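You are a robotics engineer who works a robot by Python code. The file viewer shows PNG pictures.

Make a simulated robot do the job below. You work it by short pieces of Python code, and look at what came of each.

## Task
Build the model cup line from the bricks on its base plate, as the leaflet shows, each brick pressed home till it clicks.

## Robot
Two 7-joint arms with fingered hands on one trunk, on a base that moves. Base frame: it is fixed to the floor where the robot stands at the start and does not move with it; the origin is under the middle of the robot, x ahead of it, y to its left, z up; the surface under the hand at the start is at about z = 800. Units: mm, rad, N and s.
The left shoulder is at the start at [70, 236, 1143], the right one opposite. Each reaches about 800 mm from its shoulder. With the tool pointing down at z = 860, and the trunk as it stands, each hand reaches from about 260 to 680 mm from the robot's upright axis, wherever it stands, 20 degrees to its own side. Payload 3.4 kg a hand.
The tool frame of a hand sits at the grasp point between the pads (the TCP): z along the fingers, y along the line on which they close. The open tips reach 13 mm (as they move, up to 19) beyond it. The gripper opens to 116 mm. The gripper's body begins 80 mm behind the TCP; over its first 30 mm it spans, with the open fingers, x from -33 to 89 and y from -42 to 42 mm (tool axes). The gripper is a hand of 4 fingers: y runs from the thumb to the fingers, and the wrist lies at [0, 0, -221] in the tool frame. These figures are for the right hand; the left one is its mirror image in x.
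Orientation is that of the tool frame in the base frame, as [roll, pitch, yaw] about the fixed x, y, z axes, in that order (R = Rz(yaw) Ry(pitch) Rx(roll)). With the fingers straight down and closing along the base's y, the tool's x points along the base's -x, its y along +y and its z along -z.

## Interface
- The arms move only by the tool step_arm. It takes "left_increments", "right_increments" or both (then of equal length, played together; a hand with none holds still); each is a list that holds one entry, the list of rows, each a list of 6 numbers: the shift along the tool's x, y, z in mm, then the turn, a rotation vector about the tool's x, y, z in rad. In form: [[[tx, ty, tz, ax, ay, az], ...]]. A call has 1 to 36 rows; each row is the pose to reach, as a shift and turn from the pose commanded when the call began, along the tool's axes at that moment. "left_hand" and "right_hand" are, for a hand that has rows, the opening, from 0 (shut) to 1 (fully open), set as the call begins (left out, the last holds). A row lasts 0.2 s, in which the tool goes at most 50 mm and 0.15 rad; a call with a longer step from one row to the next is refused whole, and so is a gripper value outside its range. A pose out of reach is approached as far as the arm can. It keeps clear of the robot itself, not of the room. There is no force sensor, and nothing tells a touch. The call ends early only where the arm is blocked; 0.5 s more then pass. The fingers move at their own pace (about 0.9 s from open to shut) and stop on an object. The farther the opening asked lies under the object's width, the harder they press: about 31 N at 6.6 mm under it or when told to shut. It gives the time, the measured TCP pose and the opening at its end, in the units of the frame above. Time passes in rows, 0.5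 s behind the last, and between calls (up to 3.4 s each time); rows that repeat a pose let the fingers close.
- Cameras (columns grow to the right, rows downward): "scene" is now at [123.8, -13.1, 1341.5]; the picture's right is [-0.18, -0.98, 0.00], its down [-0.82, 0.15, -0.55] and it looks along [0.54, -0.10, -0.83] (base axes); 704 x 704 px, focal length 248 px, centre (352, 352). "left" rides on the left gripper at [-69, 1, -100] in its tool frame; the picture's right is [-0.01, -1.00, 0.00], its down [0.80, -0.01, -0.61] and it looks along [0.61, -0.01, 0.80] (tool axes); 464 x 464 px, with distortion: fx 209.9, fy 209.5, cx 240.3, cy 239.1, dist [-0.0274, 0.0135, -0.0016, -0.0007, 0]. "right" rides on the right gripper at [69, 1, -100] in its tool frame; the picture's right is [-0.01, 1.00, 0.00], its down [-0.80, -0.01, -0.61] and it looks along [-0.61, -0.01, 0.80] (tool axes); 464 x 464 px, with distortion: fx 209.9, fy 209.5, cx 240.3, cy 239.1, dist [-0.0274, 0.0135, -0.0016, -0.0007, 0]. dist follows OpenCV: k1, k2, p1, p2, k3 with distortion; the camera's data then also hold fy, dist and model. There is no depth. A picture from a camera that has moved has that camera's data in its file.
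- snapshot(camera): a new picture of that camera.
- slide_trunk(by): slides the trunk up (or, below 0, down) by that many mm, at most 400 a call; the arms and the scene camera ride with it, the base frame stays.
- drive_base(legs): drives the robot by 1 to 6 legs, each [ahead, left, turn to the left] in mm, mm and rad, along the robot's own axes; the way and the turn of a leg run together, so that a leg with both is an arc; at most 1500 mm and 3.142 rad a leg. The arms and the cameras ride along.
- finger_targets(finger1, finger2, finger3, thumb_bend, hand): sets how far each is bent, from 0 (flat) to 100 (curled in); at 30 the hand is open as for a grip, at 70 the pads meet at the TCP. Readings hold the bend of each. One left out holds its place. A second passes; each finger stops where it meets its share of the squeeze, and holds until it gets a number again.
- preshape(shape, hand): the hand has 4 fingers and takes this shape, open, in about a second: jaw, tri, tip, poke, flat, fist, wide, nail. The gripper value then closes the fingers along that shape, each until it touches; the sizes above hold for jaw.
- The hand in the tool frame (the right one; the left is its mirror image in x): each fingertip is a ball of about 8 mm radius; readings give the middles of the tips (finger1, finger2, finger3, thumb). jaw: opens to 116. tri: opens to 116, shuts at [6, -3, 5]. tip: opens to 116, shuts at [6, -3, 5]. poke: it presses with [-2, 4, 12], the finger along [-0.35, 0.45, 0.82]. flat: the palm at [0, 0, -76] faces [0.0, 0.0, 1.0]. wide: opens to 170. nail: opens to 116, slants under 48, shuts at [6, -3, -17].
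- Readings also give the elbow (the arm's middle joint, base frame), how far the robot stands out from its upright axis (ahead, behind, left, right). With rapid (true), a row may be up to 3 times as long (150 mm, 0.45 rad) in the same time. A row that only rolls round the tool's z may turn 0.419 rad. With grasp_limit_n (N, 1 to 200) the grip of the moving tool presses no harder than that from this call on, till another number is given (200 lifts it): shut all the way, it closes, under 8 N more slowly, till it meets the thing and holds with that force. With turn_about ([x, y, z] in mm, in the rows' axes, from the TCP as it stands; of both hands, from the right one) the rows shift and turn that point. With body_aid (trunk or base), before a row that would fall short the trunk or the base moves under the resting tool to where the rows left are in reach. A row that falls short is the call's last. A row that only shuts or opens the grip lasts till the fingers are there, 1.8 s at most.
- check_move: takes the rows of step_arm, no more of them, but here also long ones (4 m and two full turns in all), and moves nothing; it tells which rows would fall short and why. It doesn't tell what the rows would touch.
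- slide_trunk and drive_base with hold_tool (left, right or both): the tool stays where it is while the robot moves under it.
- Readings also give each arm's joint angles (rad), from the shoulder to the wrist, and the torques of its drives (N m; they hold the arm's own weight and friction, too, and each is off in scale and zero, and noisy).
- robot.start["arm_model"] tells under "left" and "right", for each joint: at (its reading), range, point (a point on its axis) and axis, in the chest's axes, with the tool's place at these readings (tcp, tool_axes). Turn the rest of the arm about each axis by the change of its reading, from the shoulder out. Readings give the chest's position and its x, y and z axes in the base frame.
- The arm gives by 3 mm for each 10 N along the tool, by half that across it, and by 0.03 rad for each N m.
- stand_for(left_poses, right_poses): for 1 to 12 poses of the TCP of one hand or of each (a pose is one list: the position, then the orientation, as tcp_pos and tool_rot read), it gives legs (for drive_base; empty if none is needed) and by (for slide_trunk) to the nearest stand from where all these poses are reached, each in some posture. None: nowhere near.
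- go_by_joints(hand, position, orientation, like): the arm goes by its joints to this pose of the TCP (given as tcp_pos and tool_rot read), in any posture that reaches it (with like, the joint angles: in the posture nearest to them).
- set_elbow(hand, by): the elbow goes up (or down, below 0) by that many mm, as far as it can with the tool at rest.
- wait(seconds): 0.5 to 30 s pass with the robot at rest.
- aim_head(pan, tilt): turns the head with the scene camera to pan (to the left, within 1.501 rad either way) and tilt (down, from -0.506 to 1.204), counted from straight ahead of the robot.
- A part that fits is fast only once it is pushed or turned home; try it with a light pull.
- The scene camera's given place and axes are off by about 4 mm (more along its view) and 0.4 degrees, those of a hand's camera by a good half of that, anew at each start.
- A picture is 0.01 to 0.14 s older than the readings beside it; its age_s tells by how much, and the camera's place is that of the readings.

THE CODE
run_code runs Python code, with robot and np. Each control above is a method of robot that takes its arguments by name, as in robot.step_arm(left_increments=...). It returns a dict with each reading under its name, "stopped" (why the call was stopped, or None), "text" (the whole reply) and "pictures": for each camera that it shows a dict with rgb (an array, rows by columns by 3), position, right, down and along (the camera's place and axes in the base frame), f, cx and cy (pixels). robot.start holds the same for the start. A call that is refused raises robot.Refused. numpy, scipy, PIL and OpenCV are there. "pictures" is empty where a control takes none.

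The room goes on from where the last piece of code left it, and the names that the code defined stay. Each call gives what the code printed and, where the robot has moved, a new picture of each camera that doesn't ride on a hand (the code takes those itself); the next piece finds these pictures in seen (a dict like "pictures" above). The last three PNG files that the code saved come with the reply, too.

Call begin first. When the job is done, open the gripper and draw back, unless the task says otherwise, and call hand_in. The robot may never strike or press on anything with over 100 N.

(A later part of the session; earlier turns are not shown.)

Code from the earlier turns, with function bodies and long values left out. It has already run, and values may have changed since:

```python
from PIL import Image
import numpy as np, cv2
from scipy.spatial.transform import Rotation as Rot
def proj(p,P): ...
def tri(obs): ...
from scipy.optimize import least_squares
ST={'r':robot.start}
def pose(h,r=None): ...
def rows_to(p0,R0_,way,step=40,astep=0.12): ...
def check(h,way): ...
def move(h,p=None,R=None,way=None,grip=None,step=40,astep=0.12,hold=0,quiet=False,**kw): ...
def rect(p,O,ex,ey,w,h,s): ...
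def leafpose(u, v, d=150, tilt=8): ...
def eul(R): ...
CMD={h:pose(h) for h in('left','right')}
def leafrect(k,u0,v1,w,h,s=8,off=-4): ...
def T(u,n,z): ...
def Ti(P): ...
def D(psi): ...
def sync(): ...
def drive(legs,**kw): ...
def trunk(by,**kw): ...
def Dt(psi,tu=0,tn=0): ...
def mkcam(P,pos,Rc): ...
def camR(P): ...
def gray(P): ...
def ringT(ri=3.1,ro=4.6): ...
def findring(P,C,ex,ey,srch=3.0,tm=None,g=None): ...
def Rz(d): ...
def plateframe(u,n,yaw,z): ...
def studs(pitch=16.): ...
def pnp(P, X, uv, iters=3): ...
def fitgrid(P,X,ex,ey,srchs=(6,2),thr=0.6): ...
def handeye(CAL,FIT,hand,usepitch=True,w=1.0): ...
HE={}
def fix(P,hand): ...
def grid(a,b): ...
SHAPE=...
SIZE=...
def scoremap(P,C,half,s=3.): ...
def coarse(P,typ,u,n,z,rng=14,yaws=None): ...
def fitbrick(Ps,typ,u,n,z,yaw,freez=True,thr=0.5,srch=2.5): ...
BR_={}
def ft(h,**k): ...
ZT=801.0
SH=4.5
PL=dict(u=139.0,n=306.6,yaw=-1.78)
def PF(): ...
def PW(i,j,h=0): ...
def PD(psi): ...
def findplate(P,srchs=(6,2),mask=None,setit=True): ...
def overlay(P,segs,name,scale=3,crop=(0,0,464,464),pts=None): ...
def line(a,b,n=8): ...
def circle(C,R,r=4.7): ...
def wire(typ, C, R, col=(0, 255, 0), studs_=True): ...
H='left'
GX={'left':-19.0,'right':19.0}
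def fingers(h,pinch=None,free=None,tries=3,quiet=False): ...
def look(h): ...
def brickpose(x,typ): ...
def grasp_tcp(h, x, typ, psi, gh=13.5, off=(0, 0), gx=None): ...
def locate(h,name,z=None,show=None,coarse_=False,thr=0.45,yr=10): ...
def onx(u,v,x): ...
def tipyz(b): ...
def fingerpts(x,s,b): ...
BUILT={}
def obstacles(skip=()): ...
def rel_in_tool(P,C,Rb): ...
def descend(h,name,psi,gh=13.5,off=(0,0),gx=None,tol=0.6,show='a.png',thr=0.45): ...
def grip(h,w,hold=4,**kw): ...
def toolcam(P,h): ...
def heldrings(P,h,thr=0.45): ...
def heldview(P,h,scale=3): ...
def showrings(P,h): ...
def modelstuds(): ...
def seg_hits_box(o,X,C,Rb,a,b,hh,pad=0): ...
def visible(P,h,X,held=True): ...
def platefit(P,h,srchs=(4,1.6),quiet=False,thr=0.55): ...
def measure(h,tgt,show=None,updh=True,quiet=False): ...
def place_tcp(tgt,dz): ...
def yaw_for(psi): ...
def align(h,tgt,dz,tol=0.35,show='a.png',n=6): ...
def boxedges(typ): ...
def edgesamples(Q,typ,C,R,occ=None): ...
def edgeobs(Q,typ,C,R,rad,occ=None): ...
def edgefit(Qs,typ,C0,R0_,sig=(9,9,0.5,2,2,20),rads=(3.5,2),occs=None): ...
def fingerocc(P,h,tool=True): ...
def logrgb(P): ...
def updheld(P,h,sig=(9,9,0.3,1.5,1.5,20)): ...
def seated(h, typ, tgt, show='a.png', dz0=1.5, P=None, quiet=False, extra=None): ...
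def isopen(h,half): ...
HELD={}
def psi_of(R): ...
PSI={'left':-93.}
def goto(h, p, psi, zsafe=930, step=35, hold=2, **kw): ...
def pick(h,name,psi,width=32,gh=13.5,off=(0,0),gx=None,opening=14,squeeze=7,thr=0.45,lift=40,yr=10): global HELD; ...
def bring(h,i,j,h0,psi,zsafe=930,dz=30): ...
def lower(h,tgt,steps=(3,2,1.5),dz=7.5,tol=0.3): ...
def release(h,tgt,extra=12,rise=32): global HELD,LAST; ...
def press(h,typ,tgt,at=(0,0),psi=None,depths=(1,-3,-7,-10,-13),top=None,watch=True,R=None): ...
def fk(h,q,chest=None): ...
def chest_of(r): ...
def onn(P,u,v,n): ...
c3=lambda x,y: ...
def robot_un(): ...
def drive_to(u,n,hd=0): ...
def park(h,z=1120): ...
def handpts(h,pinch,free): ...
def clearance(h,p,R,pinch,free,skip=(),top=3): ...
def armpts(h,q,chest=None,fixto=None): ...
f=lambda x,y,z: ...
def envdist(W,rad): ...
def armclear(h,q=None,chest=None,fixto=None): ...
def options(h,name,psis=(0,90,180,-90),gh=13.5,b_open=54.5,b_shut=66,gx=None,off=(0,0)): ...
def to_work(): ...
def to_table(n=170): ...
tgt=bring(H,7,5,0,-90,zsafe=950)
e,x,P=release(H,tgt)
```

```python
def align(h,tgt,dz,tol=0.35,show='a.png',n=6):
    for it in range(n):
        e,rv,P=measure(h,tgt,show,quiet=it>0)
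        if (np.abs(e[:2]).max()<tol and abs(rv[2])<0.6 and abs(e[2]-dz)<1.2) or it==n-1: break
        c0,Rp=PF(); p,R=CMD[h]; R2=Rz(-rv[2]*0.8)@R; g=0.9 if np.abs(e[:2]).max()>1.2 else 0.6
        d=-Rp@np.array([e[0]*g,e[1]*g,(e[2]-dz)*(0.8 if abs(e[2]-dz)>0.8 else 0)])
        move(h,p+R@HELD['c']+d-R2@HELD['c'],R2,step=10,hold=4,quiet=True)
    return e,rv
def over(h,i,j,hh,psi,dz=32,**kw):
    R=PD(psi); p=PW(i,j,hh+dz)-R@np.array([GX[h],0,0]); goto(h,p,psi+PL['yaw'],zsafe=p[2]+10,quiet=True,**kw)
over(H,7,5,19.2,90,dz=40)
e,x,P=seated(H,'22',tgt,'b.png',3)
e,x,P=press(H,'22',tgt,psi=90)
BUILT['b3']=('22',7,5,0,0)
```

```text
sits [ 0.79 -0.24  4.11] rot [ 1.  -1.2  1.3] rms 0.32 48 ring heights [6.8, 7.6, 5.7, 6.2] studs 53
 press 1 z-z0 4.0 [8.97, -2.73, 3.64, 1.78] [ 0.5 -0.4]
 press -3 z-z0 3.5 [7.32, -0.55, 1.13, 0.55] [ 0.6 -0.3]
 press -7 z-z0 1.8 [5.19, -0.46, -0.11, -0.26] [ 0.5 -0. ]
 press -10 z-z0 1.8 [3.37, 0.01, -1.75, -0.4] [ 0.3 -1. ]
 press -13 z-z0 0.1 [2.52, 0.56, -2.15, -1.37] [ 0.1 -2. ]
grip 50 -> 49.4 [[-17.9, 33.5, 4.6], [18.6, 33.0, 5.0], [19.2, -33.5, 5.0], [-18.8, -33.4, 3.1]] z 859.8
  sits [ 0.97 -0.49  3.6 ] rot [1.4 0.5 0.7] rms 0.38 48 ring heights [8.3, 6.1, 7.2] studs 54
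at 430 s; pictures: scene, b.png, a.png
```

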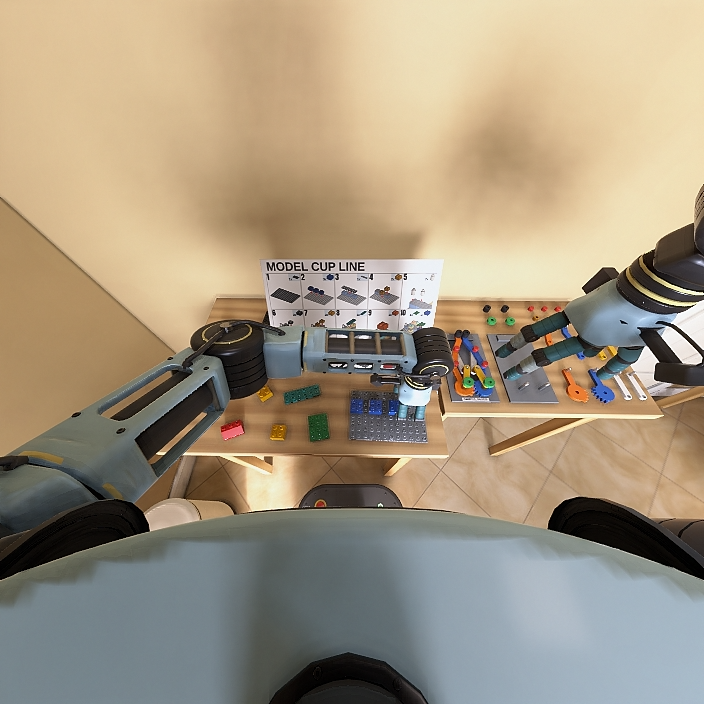

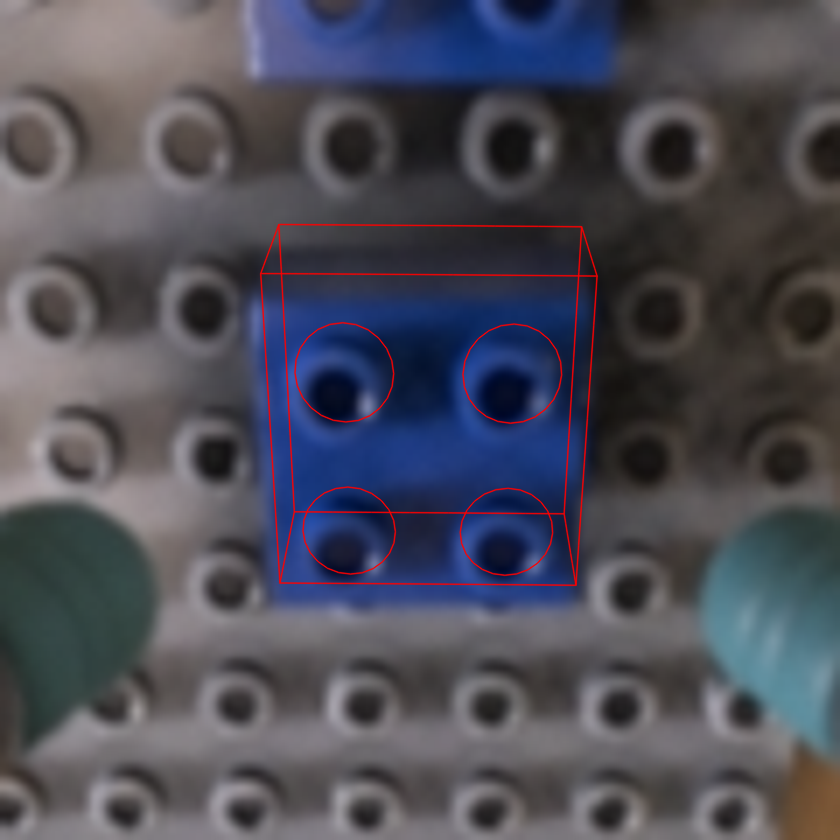

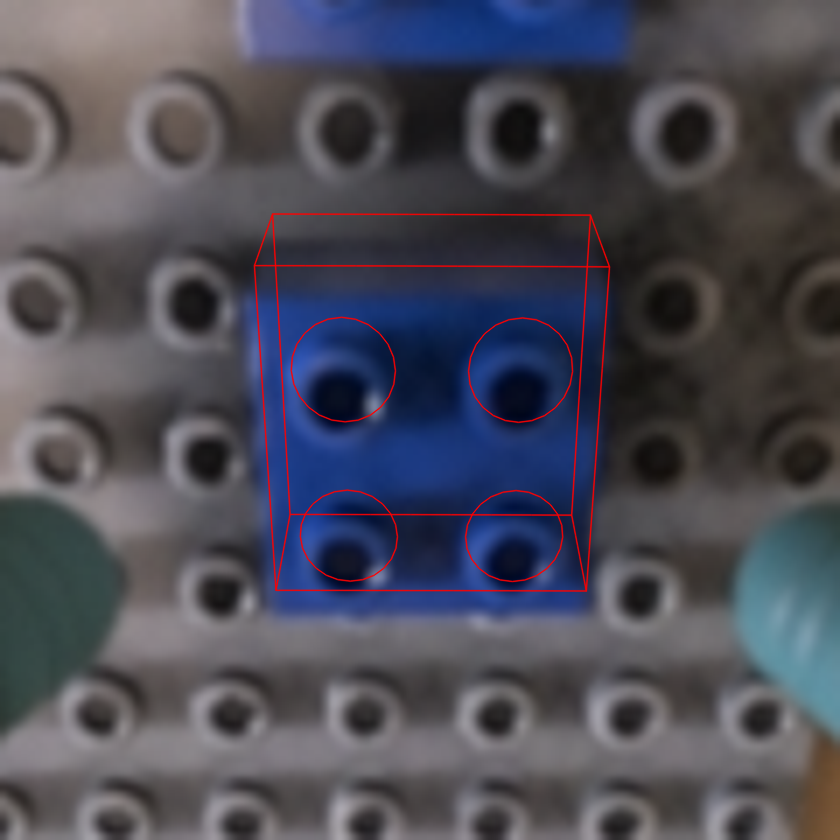

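```python
del BUILT['b3']
def regrip(h,name,typ,tgt,e,psi,width=32,gh=13.5,off=(0,0),gx=None,opening=12,squeeze=7):
    global HELD
    i,j,h0,yaw=tgt; c0,Rp=PF(); R=PD(psi); gx=GX[h] if gx is None else gx
    C=PW(i,j,h0)+Rp@e; p=C+Rp@Rz(yaw)@np.array([off[0],off[1],gh])-R@np.array([gx,0,5.])
    move(h,p+[0,0,30],R,grip=(width+opening)/116,step=10,hold=3,quiet=True); bias=CMD[h][0]-pose(h)[0]; bias[2]=0.5
    move(h,p+bias,R,step=6,hold=3,quiet=True)
    grip(h,width+2,hold=3); grip(h,width-squeeze)
    e2,x,P=seated(h,typ,tgt,'b.png',e[2])
    Q,info=platefit(P,h,quiet=True); t,Rc=HE[h]; Rt=camR(Q)@Rc.T; pt=Q['position']-Rt@t; c0,Rp=PF()
    c=Rt.T@(PW(i,j,h0)+Rp@e2-pt); Rh=Rt.T@Rp@Rz(yaw)
    HELD=dict(name=name,typ=typ,c=c,R=Rh,Rp=Rh.copy(),zp=c[2],width=width); print('in hand',c)
    move(h,CMD[h][0]+[0,0,6],step=2,hold=2,quiet=True)
regrip(H,'b3','22',tgt,np.array([1.0,-0.5,3.7]),90)
e,rv=lower(H,tgt)
```

```text
grip 34 -> 33.5 [[-19.3, 25.6, 5.1], [19.4, 25.4, 4.5], [19.3, -24.3, 3.6], [-19.4, -24.7, 4.2]] z 831.5
grip 25 -> 24.9 [[-18.9, 21.5, 4.3], [19.5, 11.7, 1.5], [18.6, -12.7, 2.7], [-18.9, -21.3, 4.6]] z 831.6
  sits [0.11 0.07 3.59] rot [3.6 0.4 0.5] rms 0.33 37 ring heights [5.7, 7.4, 5.7, 7.4] studs 30
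in hand [-19.734   0.774  19.507]
  held [-19.92   1.09  19.56] x [-0.3  0.2 -0.1  3.8 -0.2  0.1] rms 0.35 44
  brick-target [ 0.13 -0.04  9.06] rot [0.3 3.8 0.1] lag z -0.7
  held [-19.86   1.08  19.63] x [ 0.   0.7 -0.1  3.8 -0.1  0.4] rms 0.39 46
  plate [121.  330.1 806.7] -3.83 studs 31 / 56 rms 0.33
  brick-target [ 0.22 -0.1   8.96] rot [0.2 3.9 0.5] lag z -0.7
  held [-19.65   0.98  19.57] x [ 0.1  0.6 -0.1  3.4 -0.3 -0.7] rms 0.52 48
  brick-target [0.22 0.64 8.09] rot [ 0.5  3.4 -0.2] lag z 0.2
  held [-19.68   0.99  19.59] x [ 0.1  0.7 -0.1  3.1  0.   0. ] rms 0.56 41
  brick-target [0.21 0.61 8.07] rot [ 0.2  3.2 -0.2] lag z 0.2
  held [-19.55   1.03  19.43] x [-0.   0.5  0.1  2.9 -0.4  0.6] rms 0.55 45
  brick-target [ 0.26 -0.53  8.01] rot [0.6 2.9 0.4] lag z -1.0
  held [-19.79   0.94  19.58] x [ 0.2  0.8 -0.1  3.2 -0.4  0.9] rms 0.57 41
  brick-target [ 0.04 -0.41  7.87] rot [0.6 3.3 1.3] lag z -1.0
  held [-19.7    0.78  19.59] x [ 0.2  0.6 -0.1  3.1  0.1 -0.9] rms 0.29 46
  brick-target [ 0.02 -0.    8.2 ] rot [-0.1  3.3 -0.6] lag z -0.7
  held [-19.61   0.87  19.56] x [-0.1  0.6 -0.1  2.9 -0.1 -0. ] rms 0.52 44
  brick-target [-0.04  0.54  5.42] rot [ 0.3  3.  -0.6] lag z 0.3
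  held [-19.58   0.72  19.6 ] x [ 0.2  0.6 -0.1  2.  -0.   0.8] rms 0.4 38
  brick-target [-0.06  0.31  3.96] rot [0.2 2.1 0. ] lag z 0.8
  held [-19.05   0.55  19.43] x [ 0.2 -0.1  0.1  1.5 -0.1  0.1] rms 0.43 43
  brick-target [0.25 0.25 2.9 ] rot [0.3 1.7 0.1] lag z 1.2
at 452 s; pictures: scene, b.png, a.png
```

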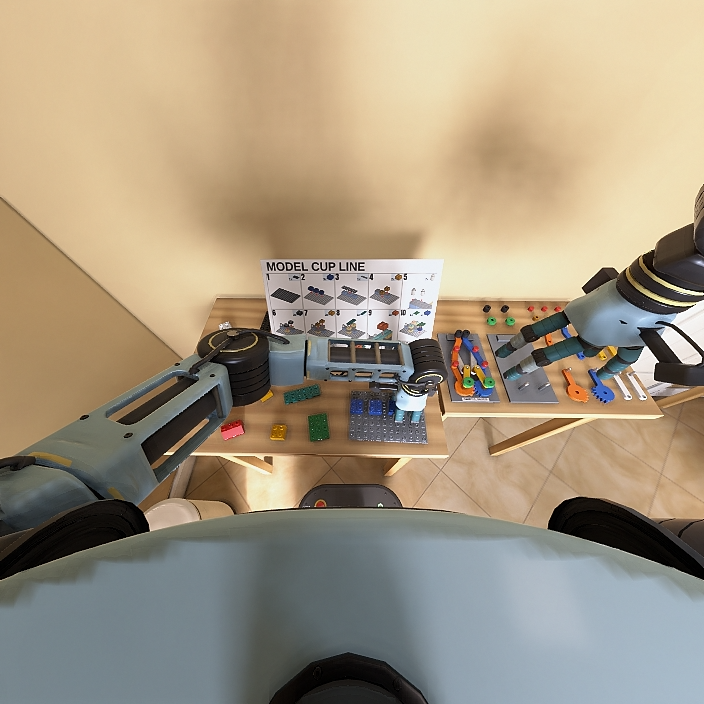

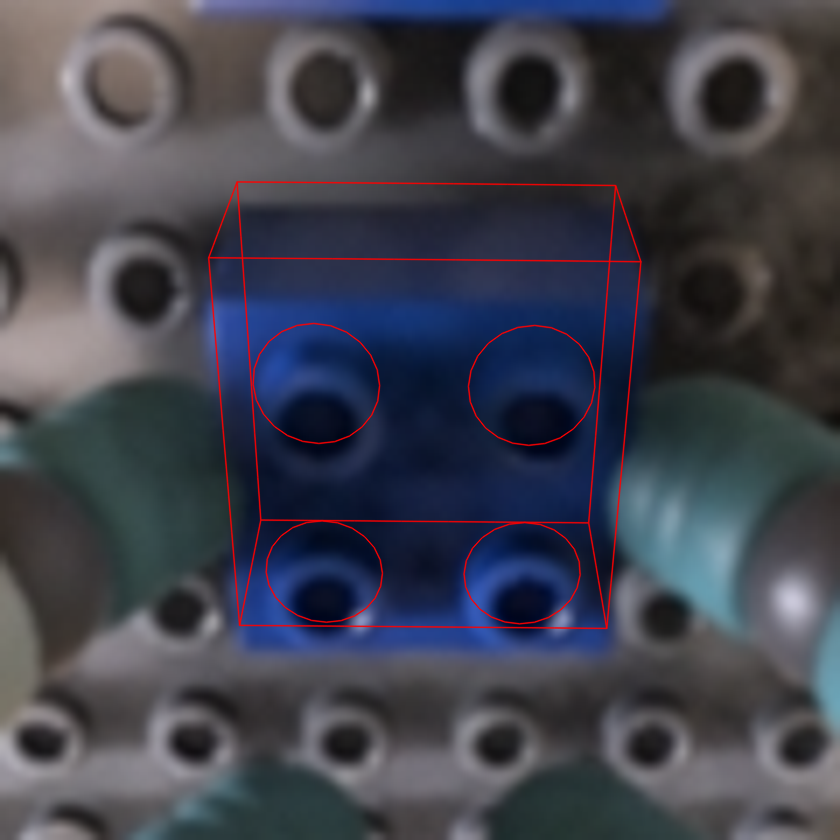

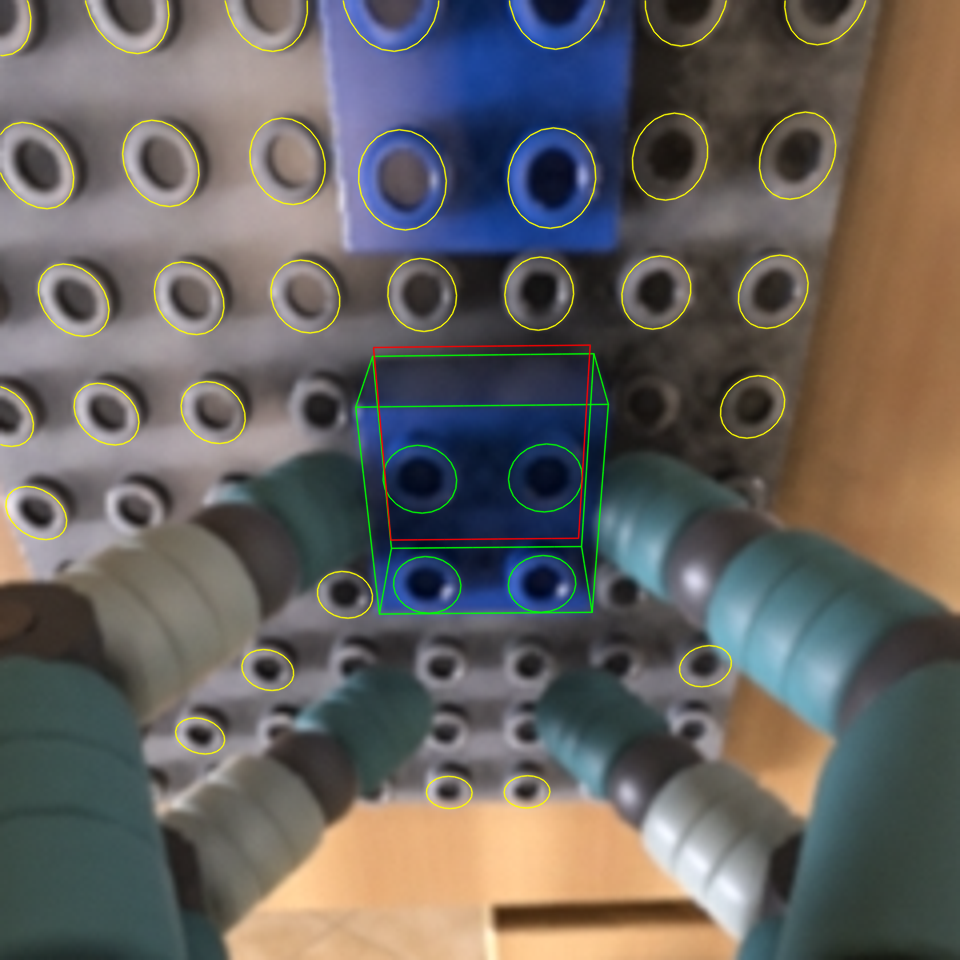

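```python
move(H,CMD[H][0]-[0,0,1.5],step=2,hold=2,quiet=True); e,rv,P=measure(H,tgt,'a.png',quiet=True)
e,x,P1=release(H,tgt)
def multiview(h,typ,tgt,Ps,dz0=2.5,show='a.png'):
    i,j,h0,yaw=tgt; c0,Rp=PF(); Qs=[];occs=[];rings=[]; hh=SIZE[typ][2]
    for P in Ps:
        hP=P.get('hand',h); Q,info=platefit(P,hP,quiet=True); t,Rc=HE[hP]; Rt=camR(Q)@Rc.T; Pq=dict(P); Pq['tcp']=(Q['position']-Rt@t,Rt)
        def mk(fo,o):
            def occ(X):
                ok=fo(X)
                for nme,(ty,i2,j2,h2,y2) in BUILT.items():
                    if (ty,i2,j2,h2)==(typ,i,j,h0): continue
                    a,b,h3=SIZE[ty]; ok&=~seg_hits_box(o,X,PW(i2,j2,h2),Rp@Rz(y2),a*8,b*8,h3+(SH if h2>=h0 else 0),0.3)
                return ok
            return occ
        Qs.append(Q); occs.append(mk(fingerocc(Pq,hP,False),Q['position']))
    C,R,x,rms,n=edgefit(Qs,typ,PW(i,j,h0+dz0),Rp@Rz(yaw),(9,9,9,5,5,20),occs=occs)
    e=Rp.T@(C-PW(i,j,h0)); rv=Rz(yaw)@x[3:]
    tri_=[]
    for s in SHAPE[typ]:
        X=C+R@(s+[0,0,hh+SH]); ob=[]
        for Q,oc in zip(Qs,occs):
            a=findring(Q,X,Rp[:,0],Rp[:,1],2.5) if oc((X+[0,0,.5])[None])[0] else None
            if a is not None and a[1]>0.45: ob.append((Q,*a[0]))
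        if len(ob)>1: tri_.append(Rp.T@(tri(ob)[0]-PW(i,j,h0+hh+SH))-Rz(yaw)@s)
    print('  views',len(Ps),'edges',e.round(2),'rot',rv.round(1),'rms',round(rms,2),'| rings',np.mean(tri_,0).round(2) if tri_ else None,[round(float(t[2]),1) for t in tri_])
    if show:
        ims=[]
        for Q in Qs:
            uv=proj(Q,C+[0,0,10])[0].astype(int); w=min(150,max(50,int(max(SIZE[typ][:2])*17))); x0,y0=np.clip(uv-w,0,464-2*w)
            ims.append(cv2.resize(overlay(Q,wire(typ,PW(i,j,h0),Rp@Rz(yaw),(255,0,0)),None,350/w,(x0,y0,x0+2*w,y0+2*w)),(700,700)))
        Image.fromarray(np.hstack(ims)).save(show)
    return e,rv
over(H,7,5,19.2,0,dz=34); P2=look(H)
multiview(H,'22',tgt,[P1,P2])
```

```text
held [-19.06   0.61  18.48] x [-0.   0.3  1.   0.9 -0.2  0.3] rms 0.53 36
  brick-target [0.54 0.11 1.96] rot [0.3 1.  0.5] lag z 1.1
grip 44 -> 43.6 [[-18.8, 30.1, 4.7], [18.9, 29.4, 4.6], [18.9, -29.3, 3.9], [-19.0, -30.2, 5.2]] z 827.4
  sits [0.2  0.25 2.54] rot [ 1.8 -0.9  0.2] rms 0.33 48 ring heights [4.2, 4.9, 4.1, 4.8] studs 50
  views 2 edges [-0.09 -0.67  3.29] rot [-2.   1.6 -0.4] rms 0.51 | rings [ 0.61 -0.2   2.91] [2.5, 3.1, 2.7, 3.3]
at 460 s; pictures: scene, b.png, a.png
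```

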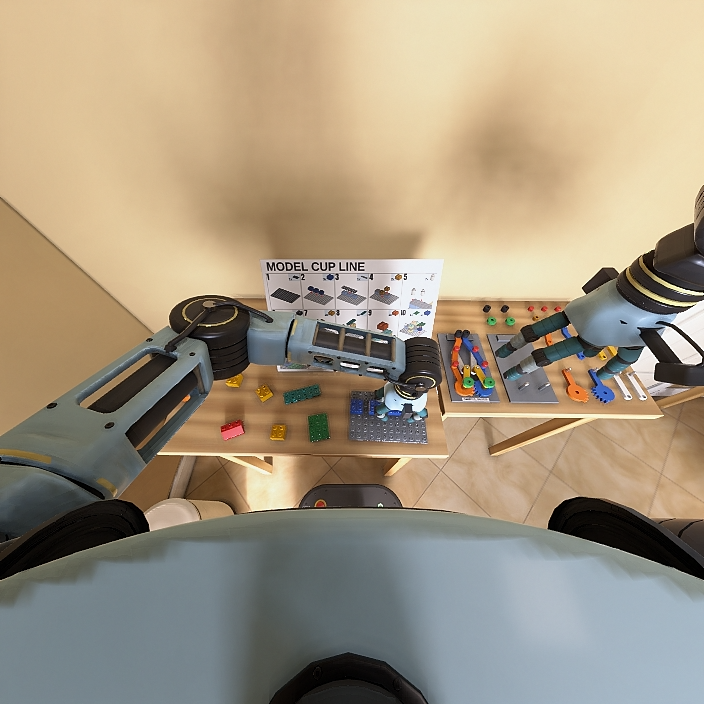

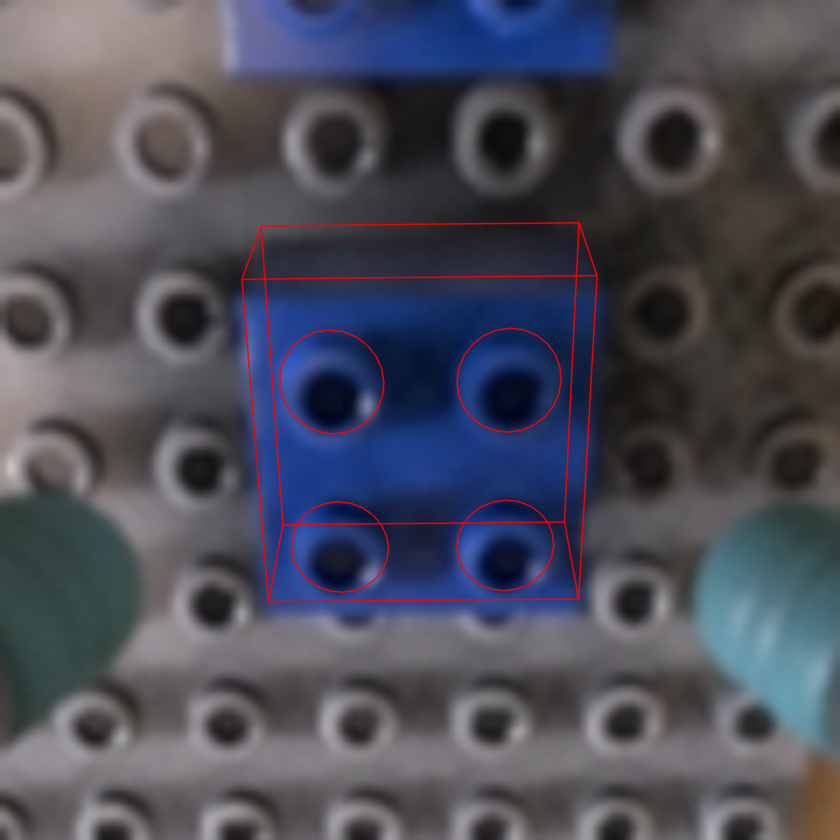

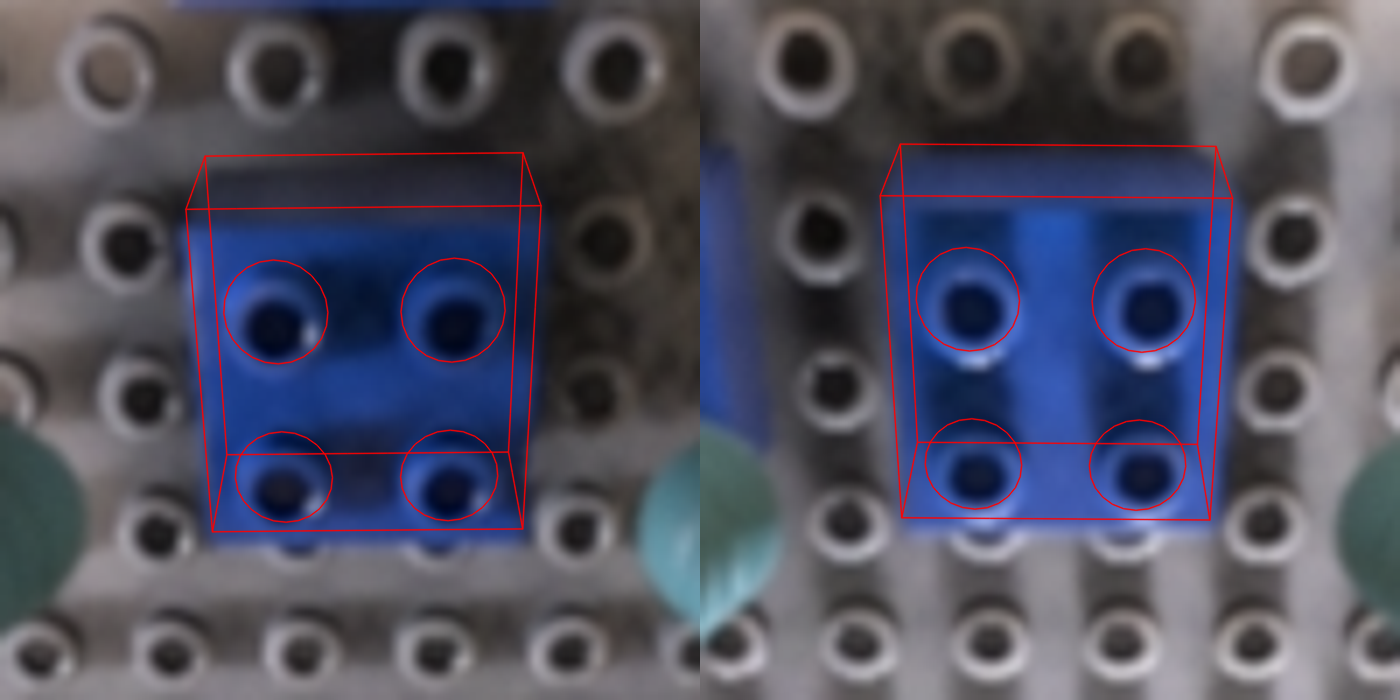

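```python
e,x,P2=press(H,'22',tgt,psi=0)
over(H,7,5,19.2,90,dz=34); P1=look(H)
multiview(H,'22',tgt,[P1,P2],0.3)
```

```text
press 1 z-z0 2.3 [9.04, -2.57, 5.11, 1.91] [1.  0.4]
 press -3 z-z0 0.4 [8.38, -2.4, 3.53, 1.12] [ 0.9 -1.5]
 press -7 z-z0 -0.7 [4.85, -3.14, 1.54, 1.41] [-0.4 -0.4]
 press -10 z-z0 -1.1 [3.47, -2.18, 0.25, 1.43] [-0.5 -0.4]
 press -13 z-z0 -0.5 [1.3, -0.89, -1.88, 0.91] [-1.  -0.7]
grip 50 -> 49.9 [[-18.9, 32.7, 5.7], [19.6, 33.1, 4.0], [19.4, -33.1, 4.5], [-19.0, -32.7, 5.3]] z 860.7
  sits [-0.13 -0.65 -1.19] rot [0.2 0.8 0. ] rms 0.19 59 ring heights [-0.4, 0.0, -0.7, -0.8] studs 57
  views 2 edges [-0.22 -0.24 -0.12] rot [-1.   0.7 -0.2] rms 0.28 | rings [ 0.03  0.   -0.36] [-0.4, -0.0, -0.5, -0.5]
at 474 s; pictures: scene, a.png
```

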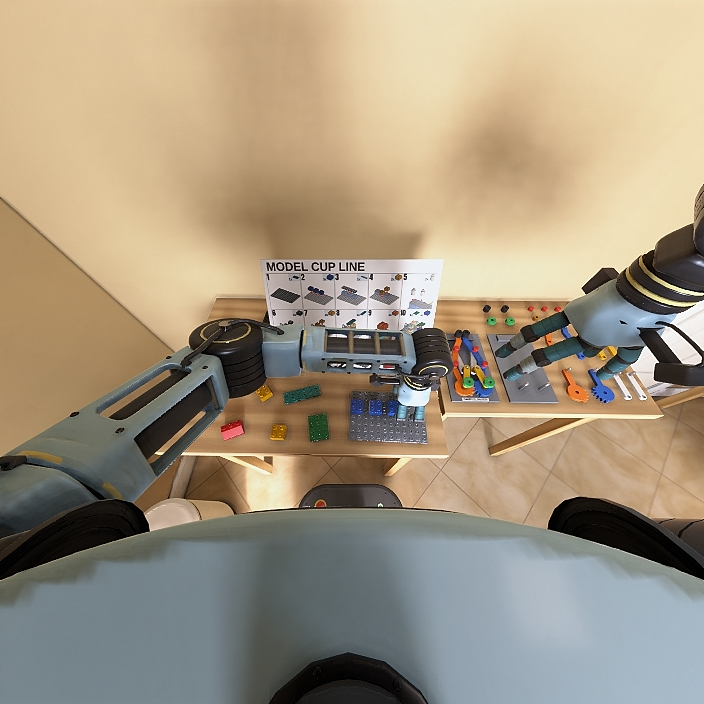

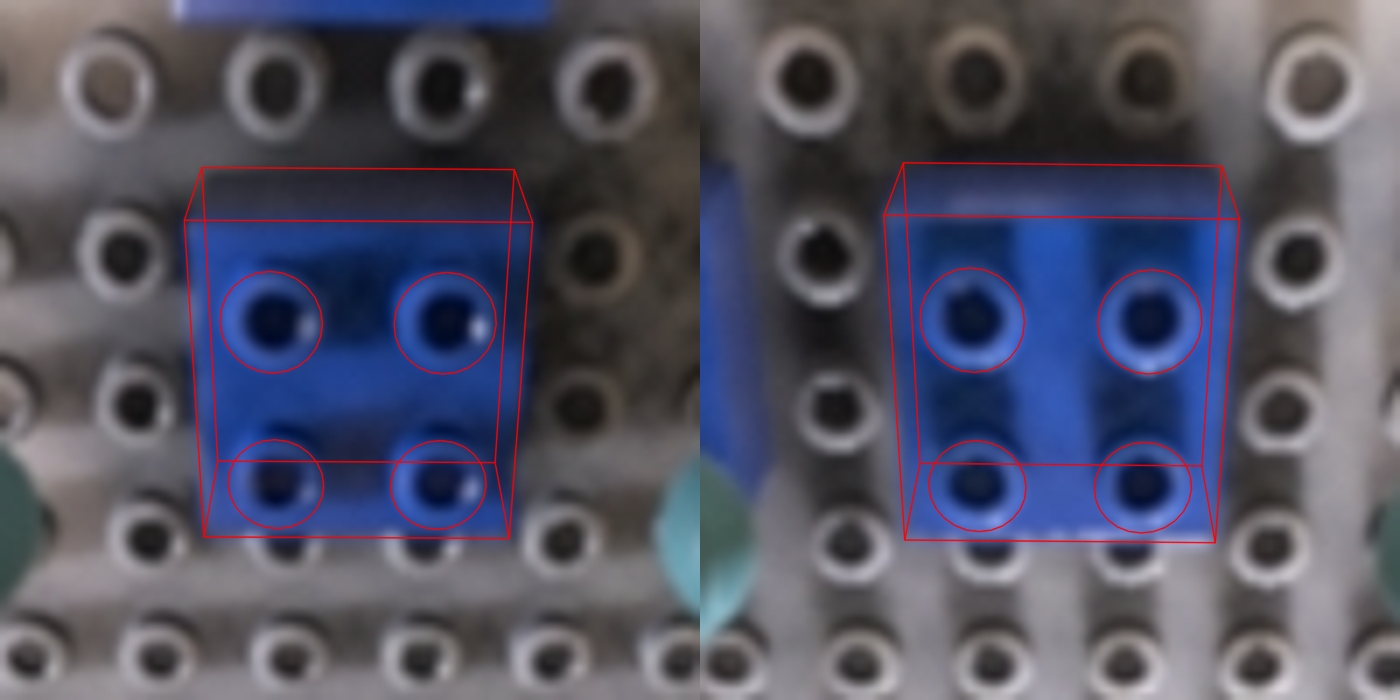

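```python
BUILT['b3']=('22',7,5,0,0)
def pathclear(h,way,skip=(),bends=None,step=12):
    rows=rows_to(*CMD[h],way,step,0.1); bd=ST['r'][h+'_bend']; bends=bends or (bd[0],bd[1]); best=(999,)
    skip=tuple(skip)+((HELD['name'],) if HELD else ())
    for p,R in rows:
        c=clearance(h,p,R,*bends,skip,1)[0]
        if HELD and HELD.get('hand',h)==h:
            a,b,hh=SIZE[HELD['typ']]; S=np.array([(x*a*8,y*b*8,z) for x in(-1,0,1) for y in(-1,0,1) for z in(0,hh)])
            c=min(c,min(envdist(p+(HELD['c']+S@HELD['R'].T)@R.T,np.zeros(len(S)))))
        if c[0]<best[0]: best=(c[0],c[1],Ti(p).round())
    return best
def w2bend(w): return float(np.interp((w+16)/2,[8,15,24,30,37,66],[70,65,59,55,50,30]))
def goto(h,p,psi,zsafe=930,step=35,hold=2,minc=6,skip=(),**kw):
    p0,R0_=CMD[h]; a0=psi_of(R0_); a0+=360*np.round((PSI[h]-a0)/360); z=max(zsafe,p0[2],p[2])
    way=[]
    if p0[2]<z-1: way.append((np.r_[p0[:2],z],R0_))
    n=max(1,int(np.ceil(abs(psi-a0)/60)))
    for k in range(1,n+1):
        t=k/n; way.append((np.r_[p0[:2]+(p[:2]-p0[:2])*t,z],D(a0+(psi-a0)*t)))
    if p[2]<z-1: way.append((p,D(psi)))
    t=check(h,way)
    if not t.startswith('every'): print(t); raise Exception('not in reach')
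    b=None if kw.get('grip') is None else (w2bend(kw['grip']*116),)*2
    c=pathclear(h,way,skip,b)
    if c[0]<20: print('  path clearance',c)
    if c[0]<minc: raise Exception('path too tight')
    r=move(h,way=way,step=step,astep=0.14,hold=hold,**kw); PSI[h]=psi
    assert not r['stopped']
    return r
def pick(h,name,psi,width=32,gh=13.5,off=(0,0),gx=None,opening=14,squeeze=7,thr=0.45,lift=40,yr=10,zsafe=930,hover=42):
    global HELD
    HELD={}
    typ,x=BR_[name]; x[2]=ZT+SIZE[typ][2]+SH; p,R=grasp_tcp(h,x,typ,psi,gh,off,gx)
    goto(h,p+[0,0,hover],psi+x[3],zsafe,grip=(width+opening)/116,hold=3)
    locate(h,name,coarse_=True,thr=thr,yr=yr)
    typ,x=BR_[name]; p,R=grasp_tcp(h,x,typ,psi,gh,off,gx); bias=CMD[h][0]-pose(h)[0]
    move(h,p+bias+[0,0,hover-6],R,hold=1,quiet=True)
    P=descend(h,name,psi,gh,off,gx,thr=thr)
    closeon(h,name,width,squeeze,thr,lift)
def closeon(h,name,width,squeeze=7,thr=0.45,lift=40):
    global HELD
    typ=BR_[name][0]
    grip(h,width+2,hold=3); grip(h,width-squeeze)
    P=locate(h,name,thr=thr); c,Rh=rel_in_tool(P,*brickpose(BR_[name][1],typ))
    HELD=dict(name=name,typ=typ,c=c,R=Rh,Rp=Rh.copy(),zp=c[2],width=width,hand=h)
    updheld(P,h); print('in hand',HELD['c'])
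    move(h,CMD[h][0]+[0,0,6],step=3,quiet=True); move(h,CMD[h][0]+[0,0,lift-6],step=12,hold=1,quiet=True)
    P=look(h); updheld(P,h); print('lifted',HELD['c']); Image.fromarray(heldview(P,h,3)).save('b.png')
def heldview(P,h,scale=3):
    crop=(150,110,330,290) if max(SIZE[HELD['typ']][:2])<4 else (100,30,380,310)
    return overlay(toolcam(P,h),wire(HELD['typ'],HELD['c'],HELD['R']),None,scale,crop)
options(H,'kplate',psis=(90,-90),gh=8.3,gx=0.,b_shut=59)
goto(H,T(-330,380,960),120,zsafe=930,quiet=True)
to_table(140)
goto(H,T(-320,600,880),174,zsafe=900,grip=44/116); print(armclear(H))
P=locate(H,'kplate',coarse_=True,thr=0.35,yr=6); C,Rb=brickpose(BR_['kplate'][1],'82'); overlay(P,wire('82',C,Rb),'a.png',2.5,(0,0,464,350));
```

```text
90 174 [(18.4, 'leaflet'), (42.5, 'white'), (62.2, 'c1')] [(18.4, 'leaflet')]
-90 -6 [(18.4, 'leaflet'), (30.6, 'wall'), (42.5, 'white')] [(18.4, 'leaflet')]
robot u,n [-97.  43.] heading -0.3 None
   chest [-99.8  45.9  -0.4]
robot u,n [-100.  138.] heading -0.6 None
   chest [-100.2  141.7   -0.4]
left at [673.1  99.5 880.4] err [ 0.4 -0.1  0.4] rot err [ 0.002 -0.004 -0.004] w 43.7
[(100.1, 'leaflet'), (112.9, 'wall'), ('leftwall', 211)]
kplate [-241.301  624.849  811.9     83.03 ] rings 8 rms 0.36
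at 486 s; pictures: scene, a.png
```

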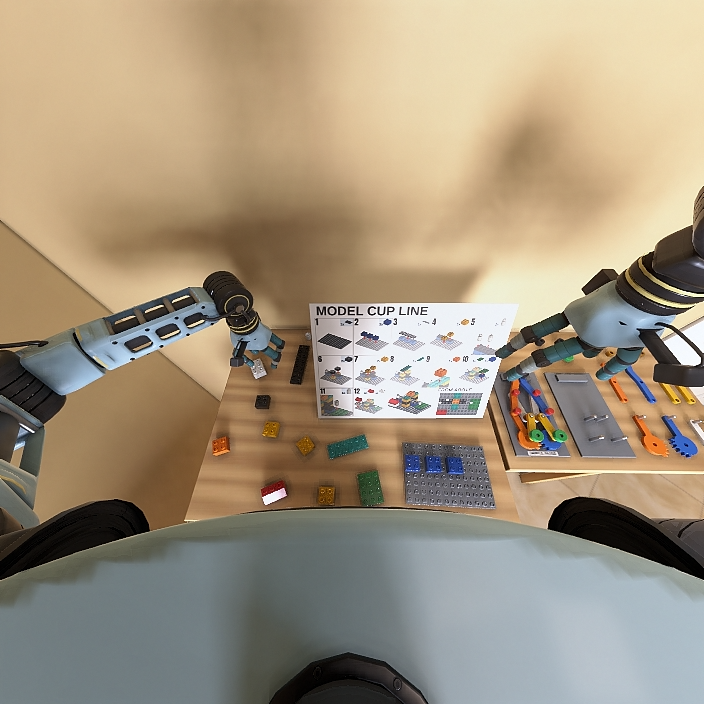

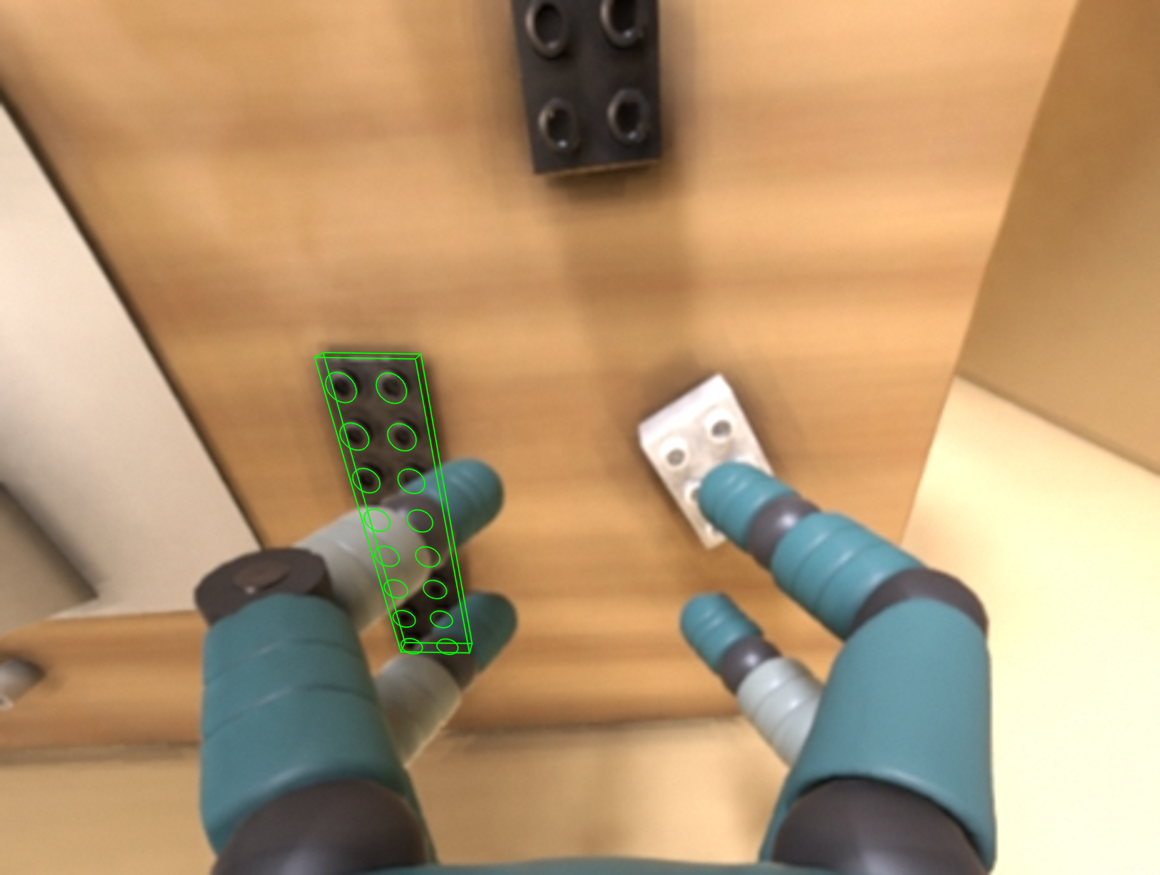

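```python
typ,x=BR_['kplate']; p,R=grasp_tcp(H,x,typ,90,8.3,gx=0.)
goto(H,p+[0,0,36],90+x[3],zsafe=850,step=15); print(armclear(H))
P=locate(H,'kplate',thr=0.35)
P=descend(H,'kplate',90,gh=8.3,gx=0.,thr=0.35); print(armclear(H), pose(H)[0][2],CMD[H][0][2])
C,Rb=brickpose(BR_['kplate'][1],'82'); overlay(P,wire('82',C,Rb),'a.png',3,(80,0,400,320));
```

```text
path clearance (15.3, 'leaflet', array([-241.,  625.,  850.]))
left at [670.2  15.3 851.5] err [ 0.6 -1.8  1.2] rot err [0.004 0.    0.005] w 43.7
[(14.0, 'leaflet'), (84.4, 'wall'), ('leftwall', 278)]
kplate [-241.677  625.276  811.9     83.162] rings 16 rms 0.57
kplate [-240.819  623.473  811.9     83.202] rings 16 rms 0.34
  off [ 0.394  1.811 -0.9  ] -0.09
kplate [-241.399  624.313  811.9     83.226] rings 16 rms 0.42
  off [0.088 0.328 1.5  ] -0.07
kplate [-240.232  625.091  811.9     83.237] rings 16 rms 0.35
  off [ 0.018 -0.351 -0.1  ] 0.46
[(15.9, 'leaflet'), (85.7, 'wall'), ('leftwall', 287)] 814.2 812.6801934951789
at 493 s; pictures: scene, a.png
```

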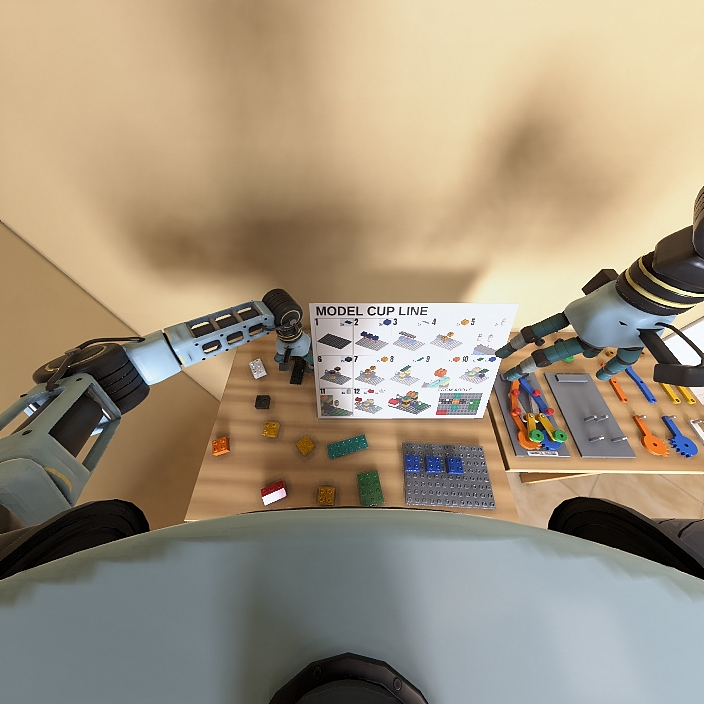

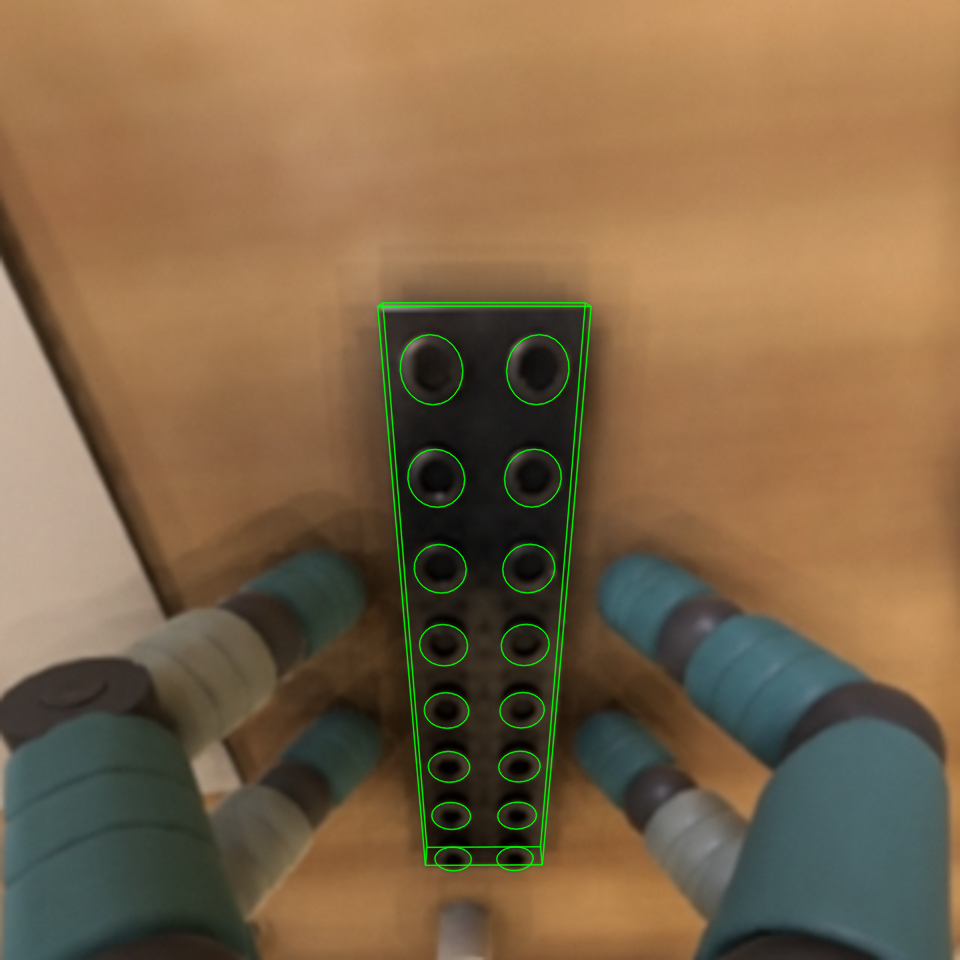

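```python
grip(H,34,hold=3); grip(H,26)
P=locate(H,'kplate',thr=0.35); c,Rh=rel_in_tool(P,*brickpose(BR_['kplate'][1],'82'))
HELD=dict(name='kplate',typ='82',c=c,R=Rh,Rp=Rh.copy(),zp=c[2],width=32,hand=H)
def ringfit6(P,h,thr=0.4,sig=(9,9,3,3,3,20)):
    Q=toolcam(P,h); typ=HELD['typ']; S=SHAPE[typ]+[0,0,SIZE[typ][2]+SH]; C0,R0_=HELD['c'],HELD['R']; occ=fingerocc(P,h)
    x=np.zeros(6); po=lambda x:(C0+R0_@x[:3],R0_@Rot.from_rotvec(np.radians(x[3:])).as_matrix())
    for rad in (3,1.8):
        C,R=po(x); X=C+S@R.T; v=occ(X); a=[findring(Q,X[k],R[:,0],R[:,1],rad) if v[k] else None for k in range(len(S))]
        ks=[k for k in range(len(S)) if a[k] is not None and a[k][1]>thr]; uv=np.array([a[k][0] for k in ks]).reshape(-1,2)
        Se,ue,ne,we=edgeobs(Q,typ,C,R,rad+.3,occ)
        def f(x):
            C,R=po(x); return np.r_[2*(proj(Q,C+S[ks]@R.T)-uv).ravel() if ks else [],0.7*((proj(Q,C+Se@R.T)-ue)*ne).sum(1)*we,x/np.array(sig)*0.8]
        s=least_squares(f,x,loss='soft_l1',f_scale=0.4); x=s.x
    HELD['c'],HELD['R']=po(x); rms=float(np.sqrt(np.mean(s.fun[:-6]**2)))
    return x,len(ks),rms
print(ringfit6(P,H),HELD['c'])
move(H,CMD[H][0]+[0,0,9],step=2,hold=2,quiet=True); P=look(H); print(ringfit6(P,H),HELD['c'],ST['r']['left_fingertips'])
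Image.fromarray(heldview(P,H,3)).save('b.png')
```

```text
grip 34 -> 29.2 [[-18.6, 17.3, 3.1], [19.5, 18.9, 3.3], [19.2, -18.4, 3.0], [-19.0, -19.6, 2.1]] z 815.8
grip 26 -> 23.8 [[-19.3, 14.8, 3.1], [19.7, 16.9, 3.8], [18.8, -15.2, 3.2], [-19.5, -18.2, 4.0]] z 816.9
kplate [-240.3    623.77   811.9     81.183] rings 15 rms 0.29
(array([-0.002,  0.017,  0.   ,  0.332,  0.009, -0.053]), 12, 0.39713195715521166) [-0.499  0.084 15.899]
(array([ 0.441,  0.32 , -4.784,  0.534, -1.43 ,  0.084]), 10, 0.44244461591351164) [-0.049 -0.226 20.684] [[-20.1, 21.4, 4.3], [18.7, 20.6, 4.3], [19.4, -20.8, 4.7], [-18.7, -20.6, 4.0]]
at 498 s; pictures: scene, b.png
```

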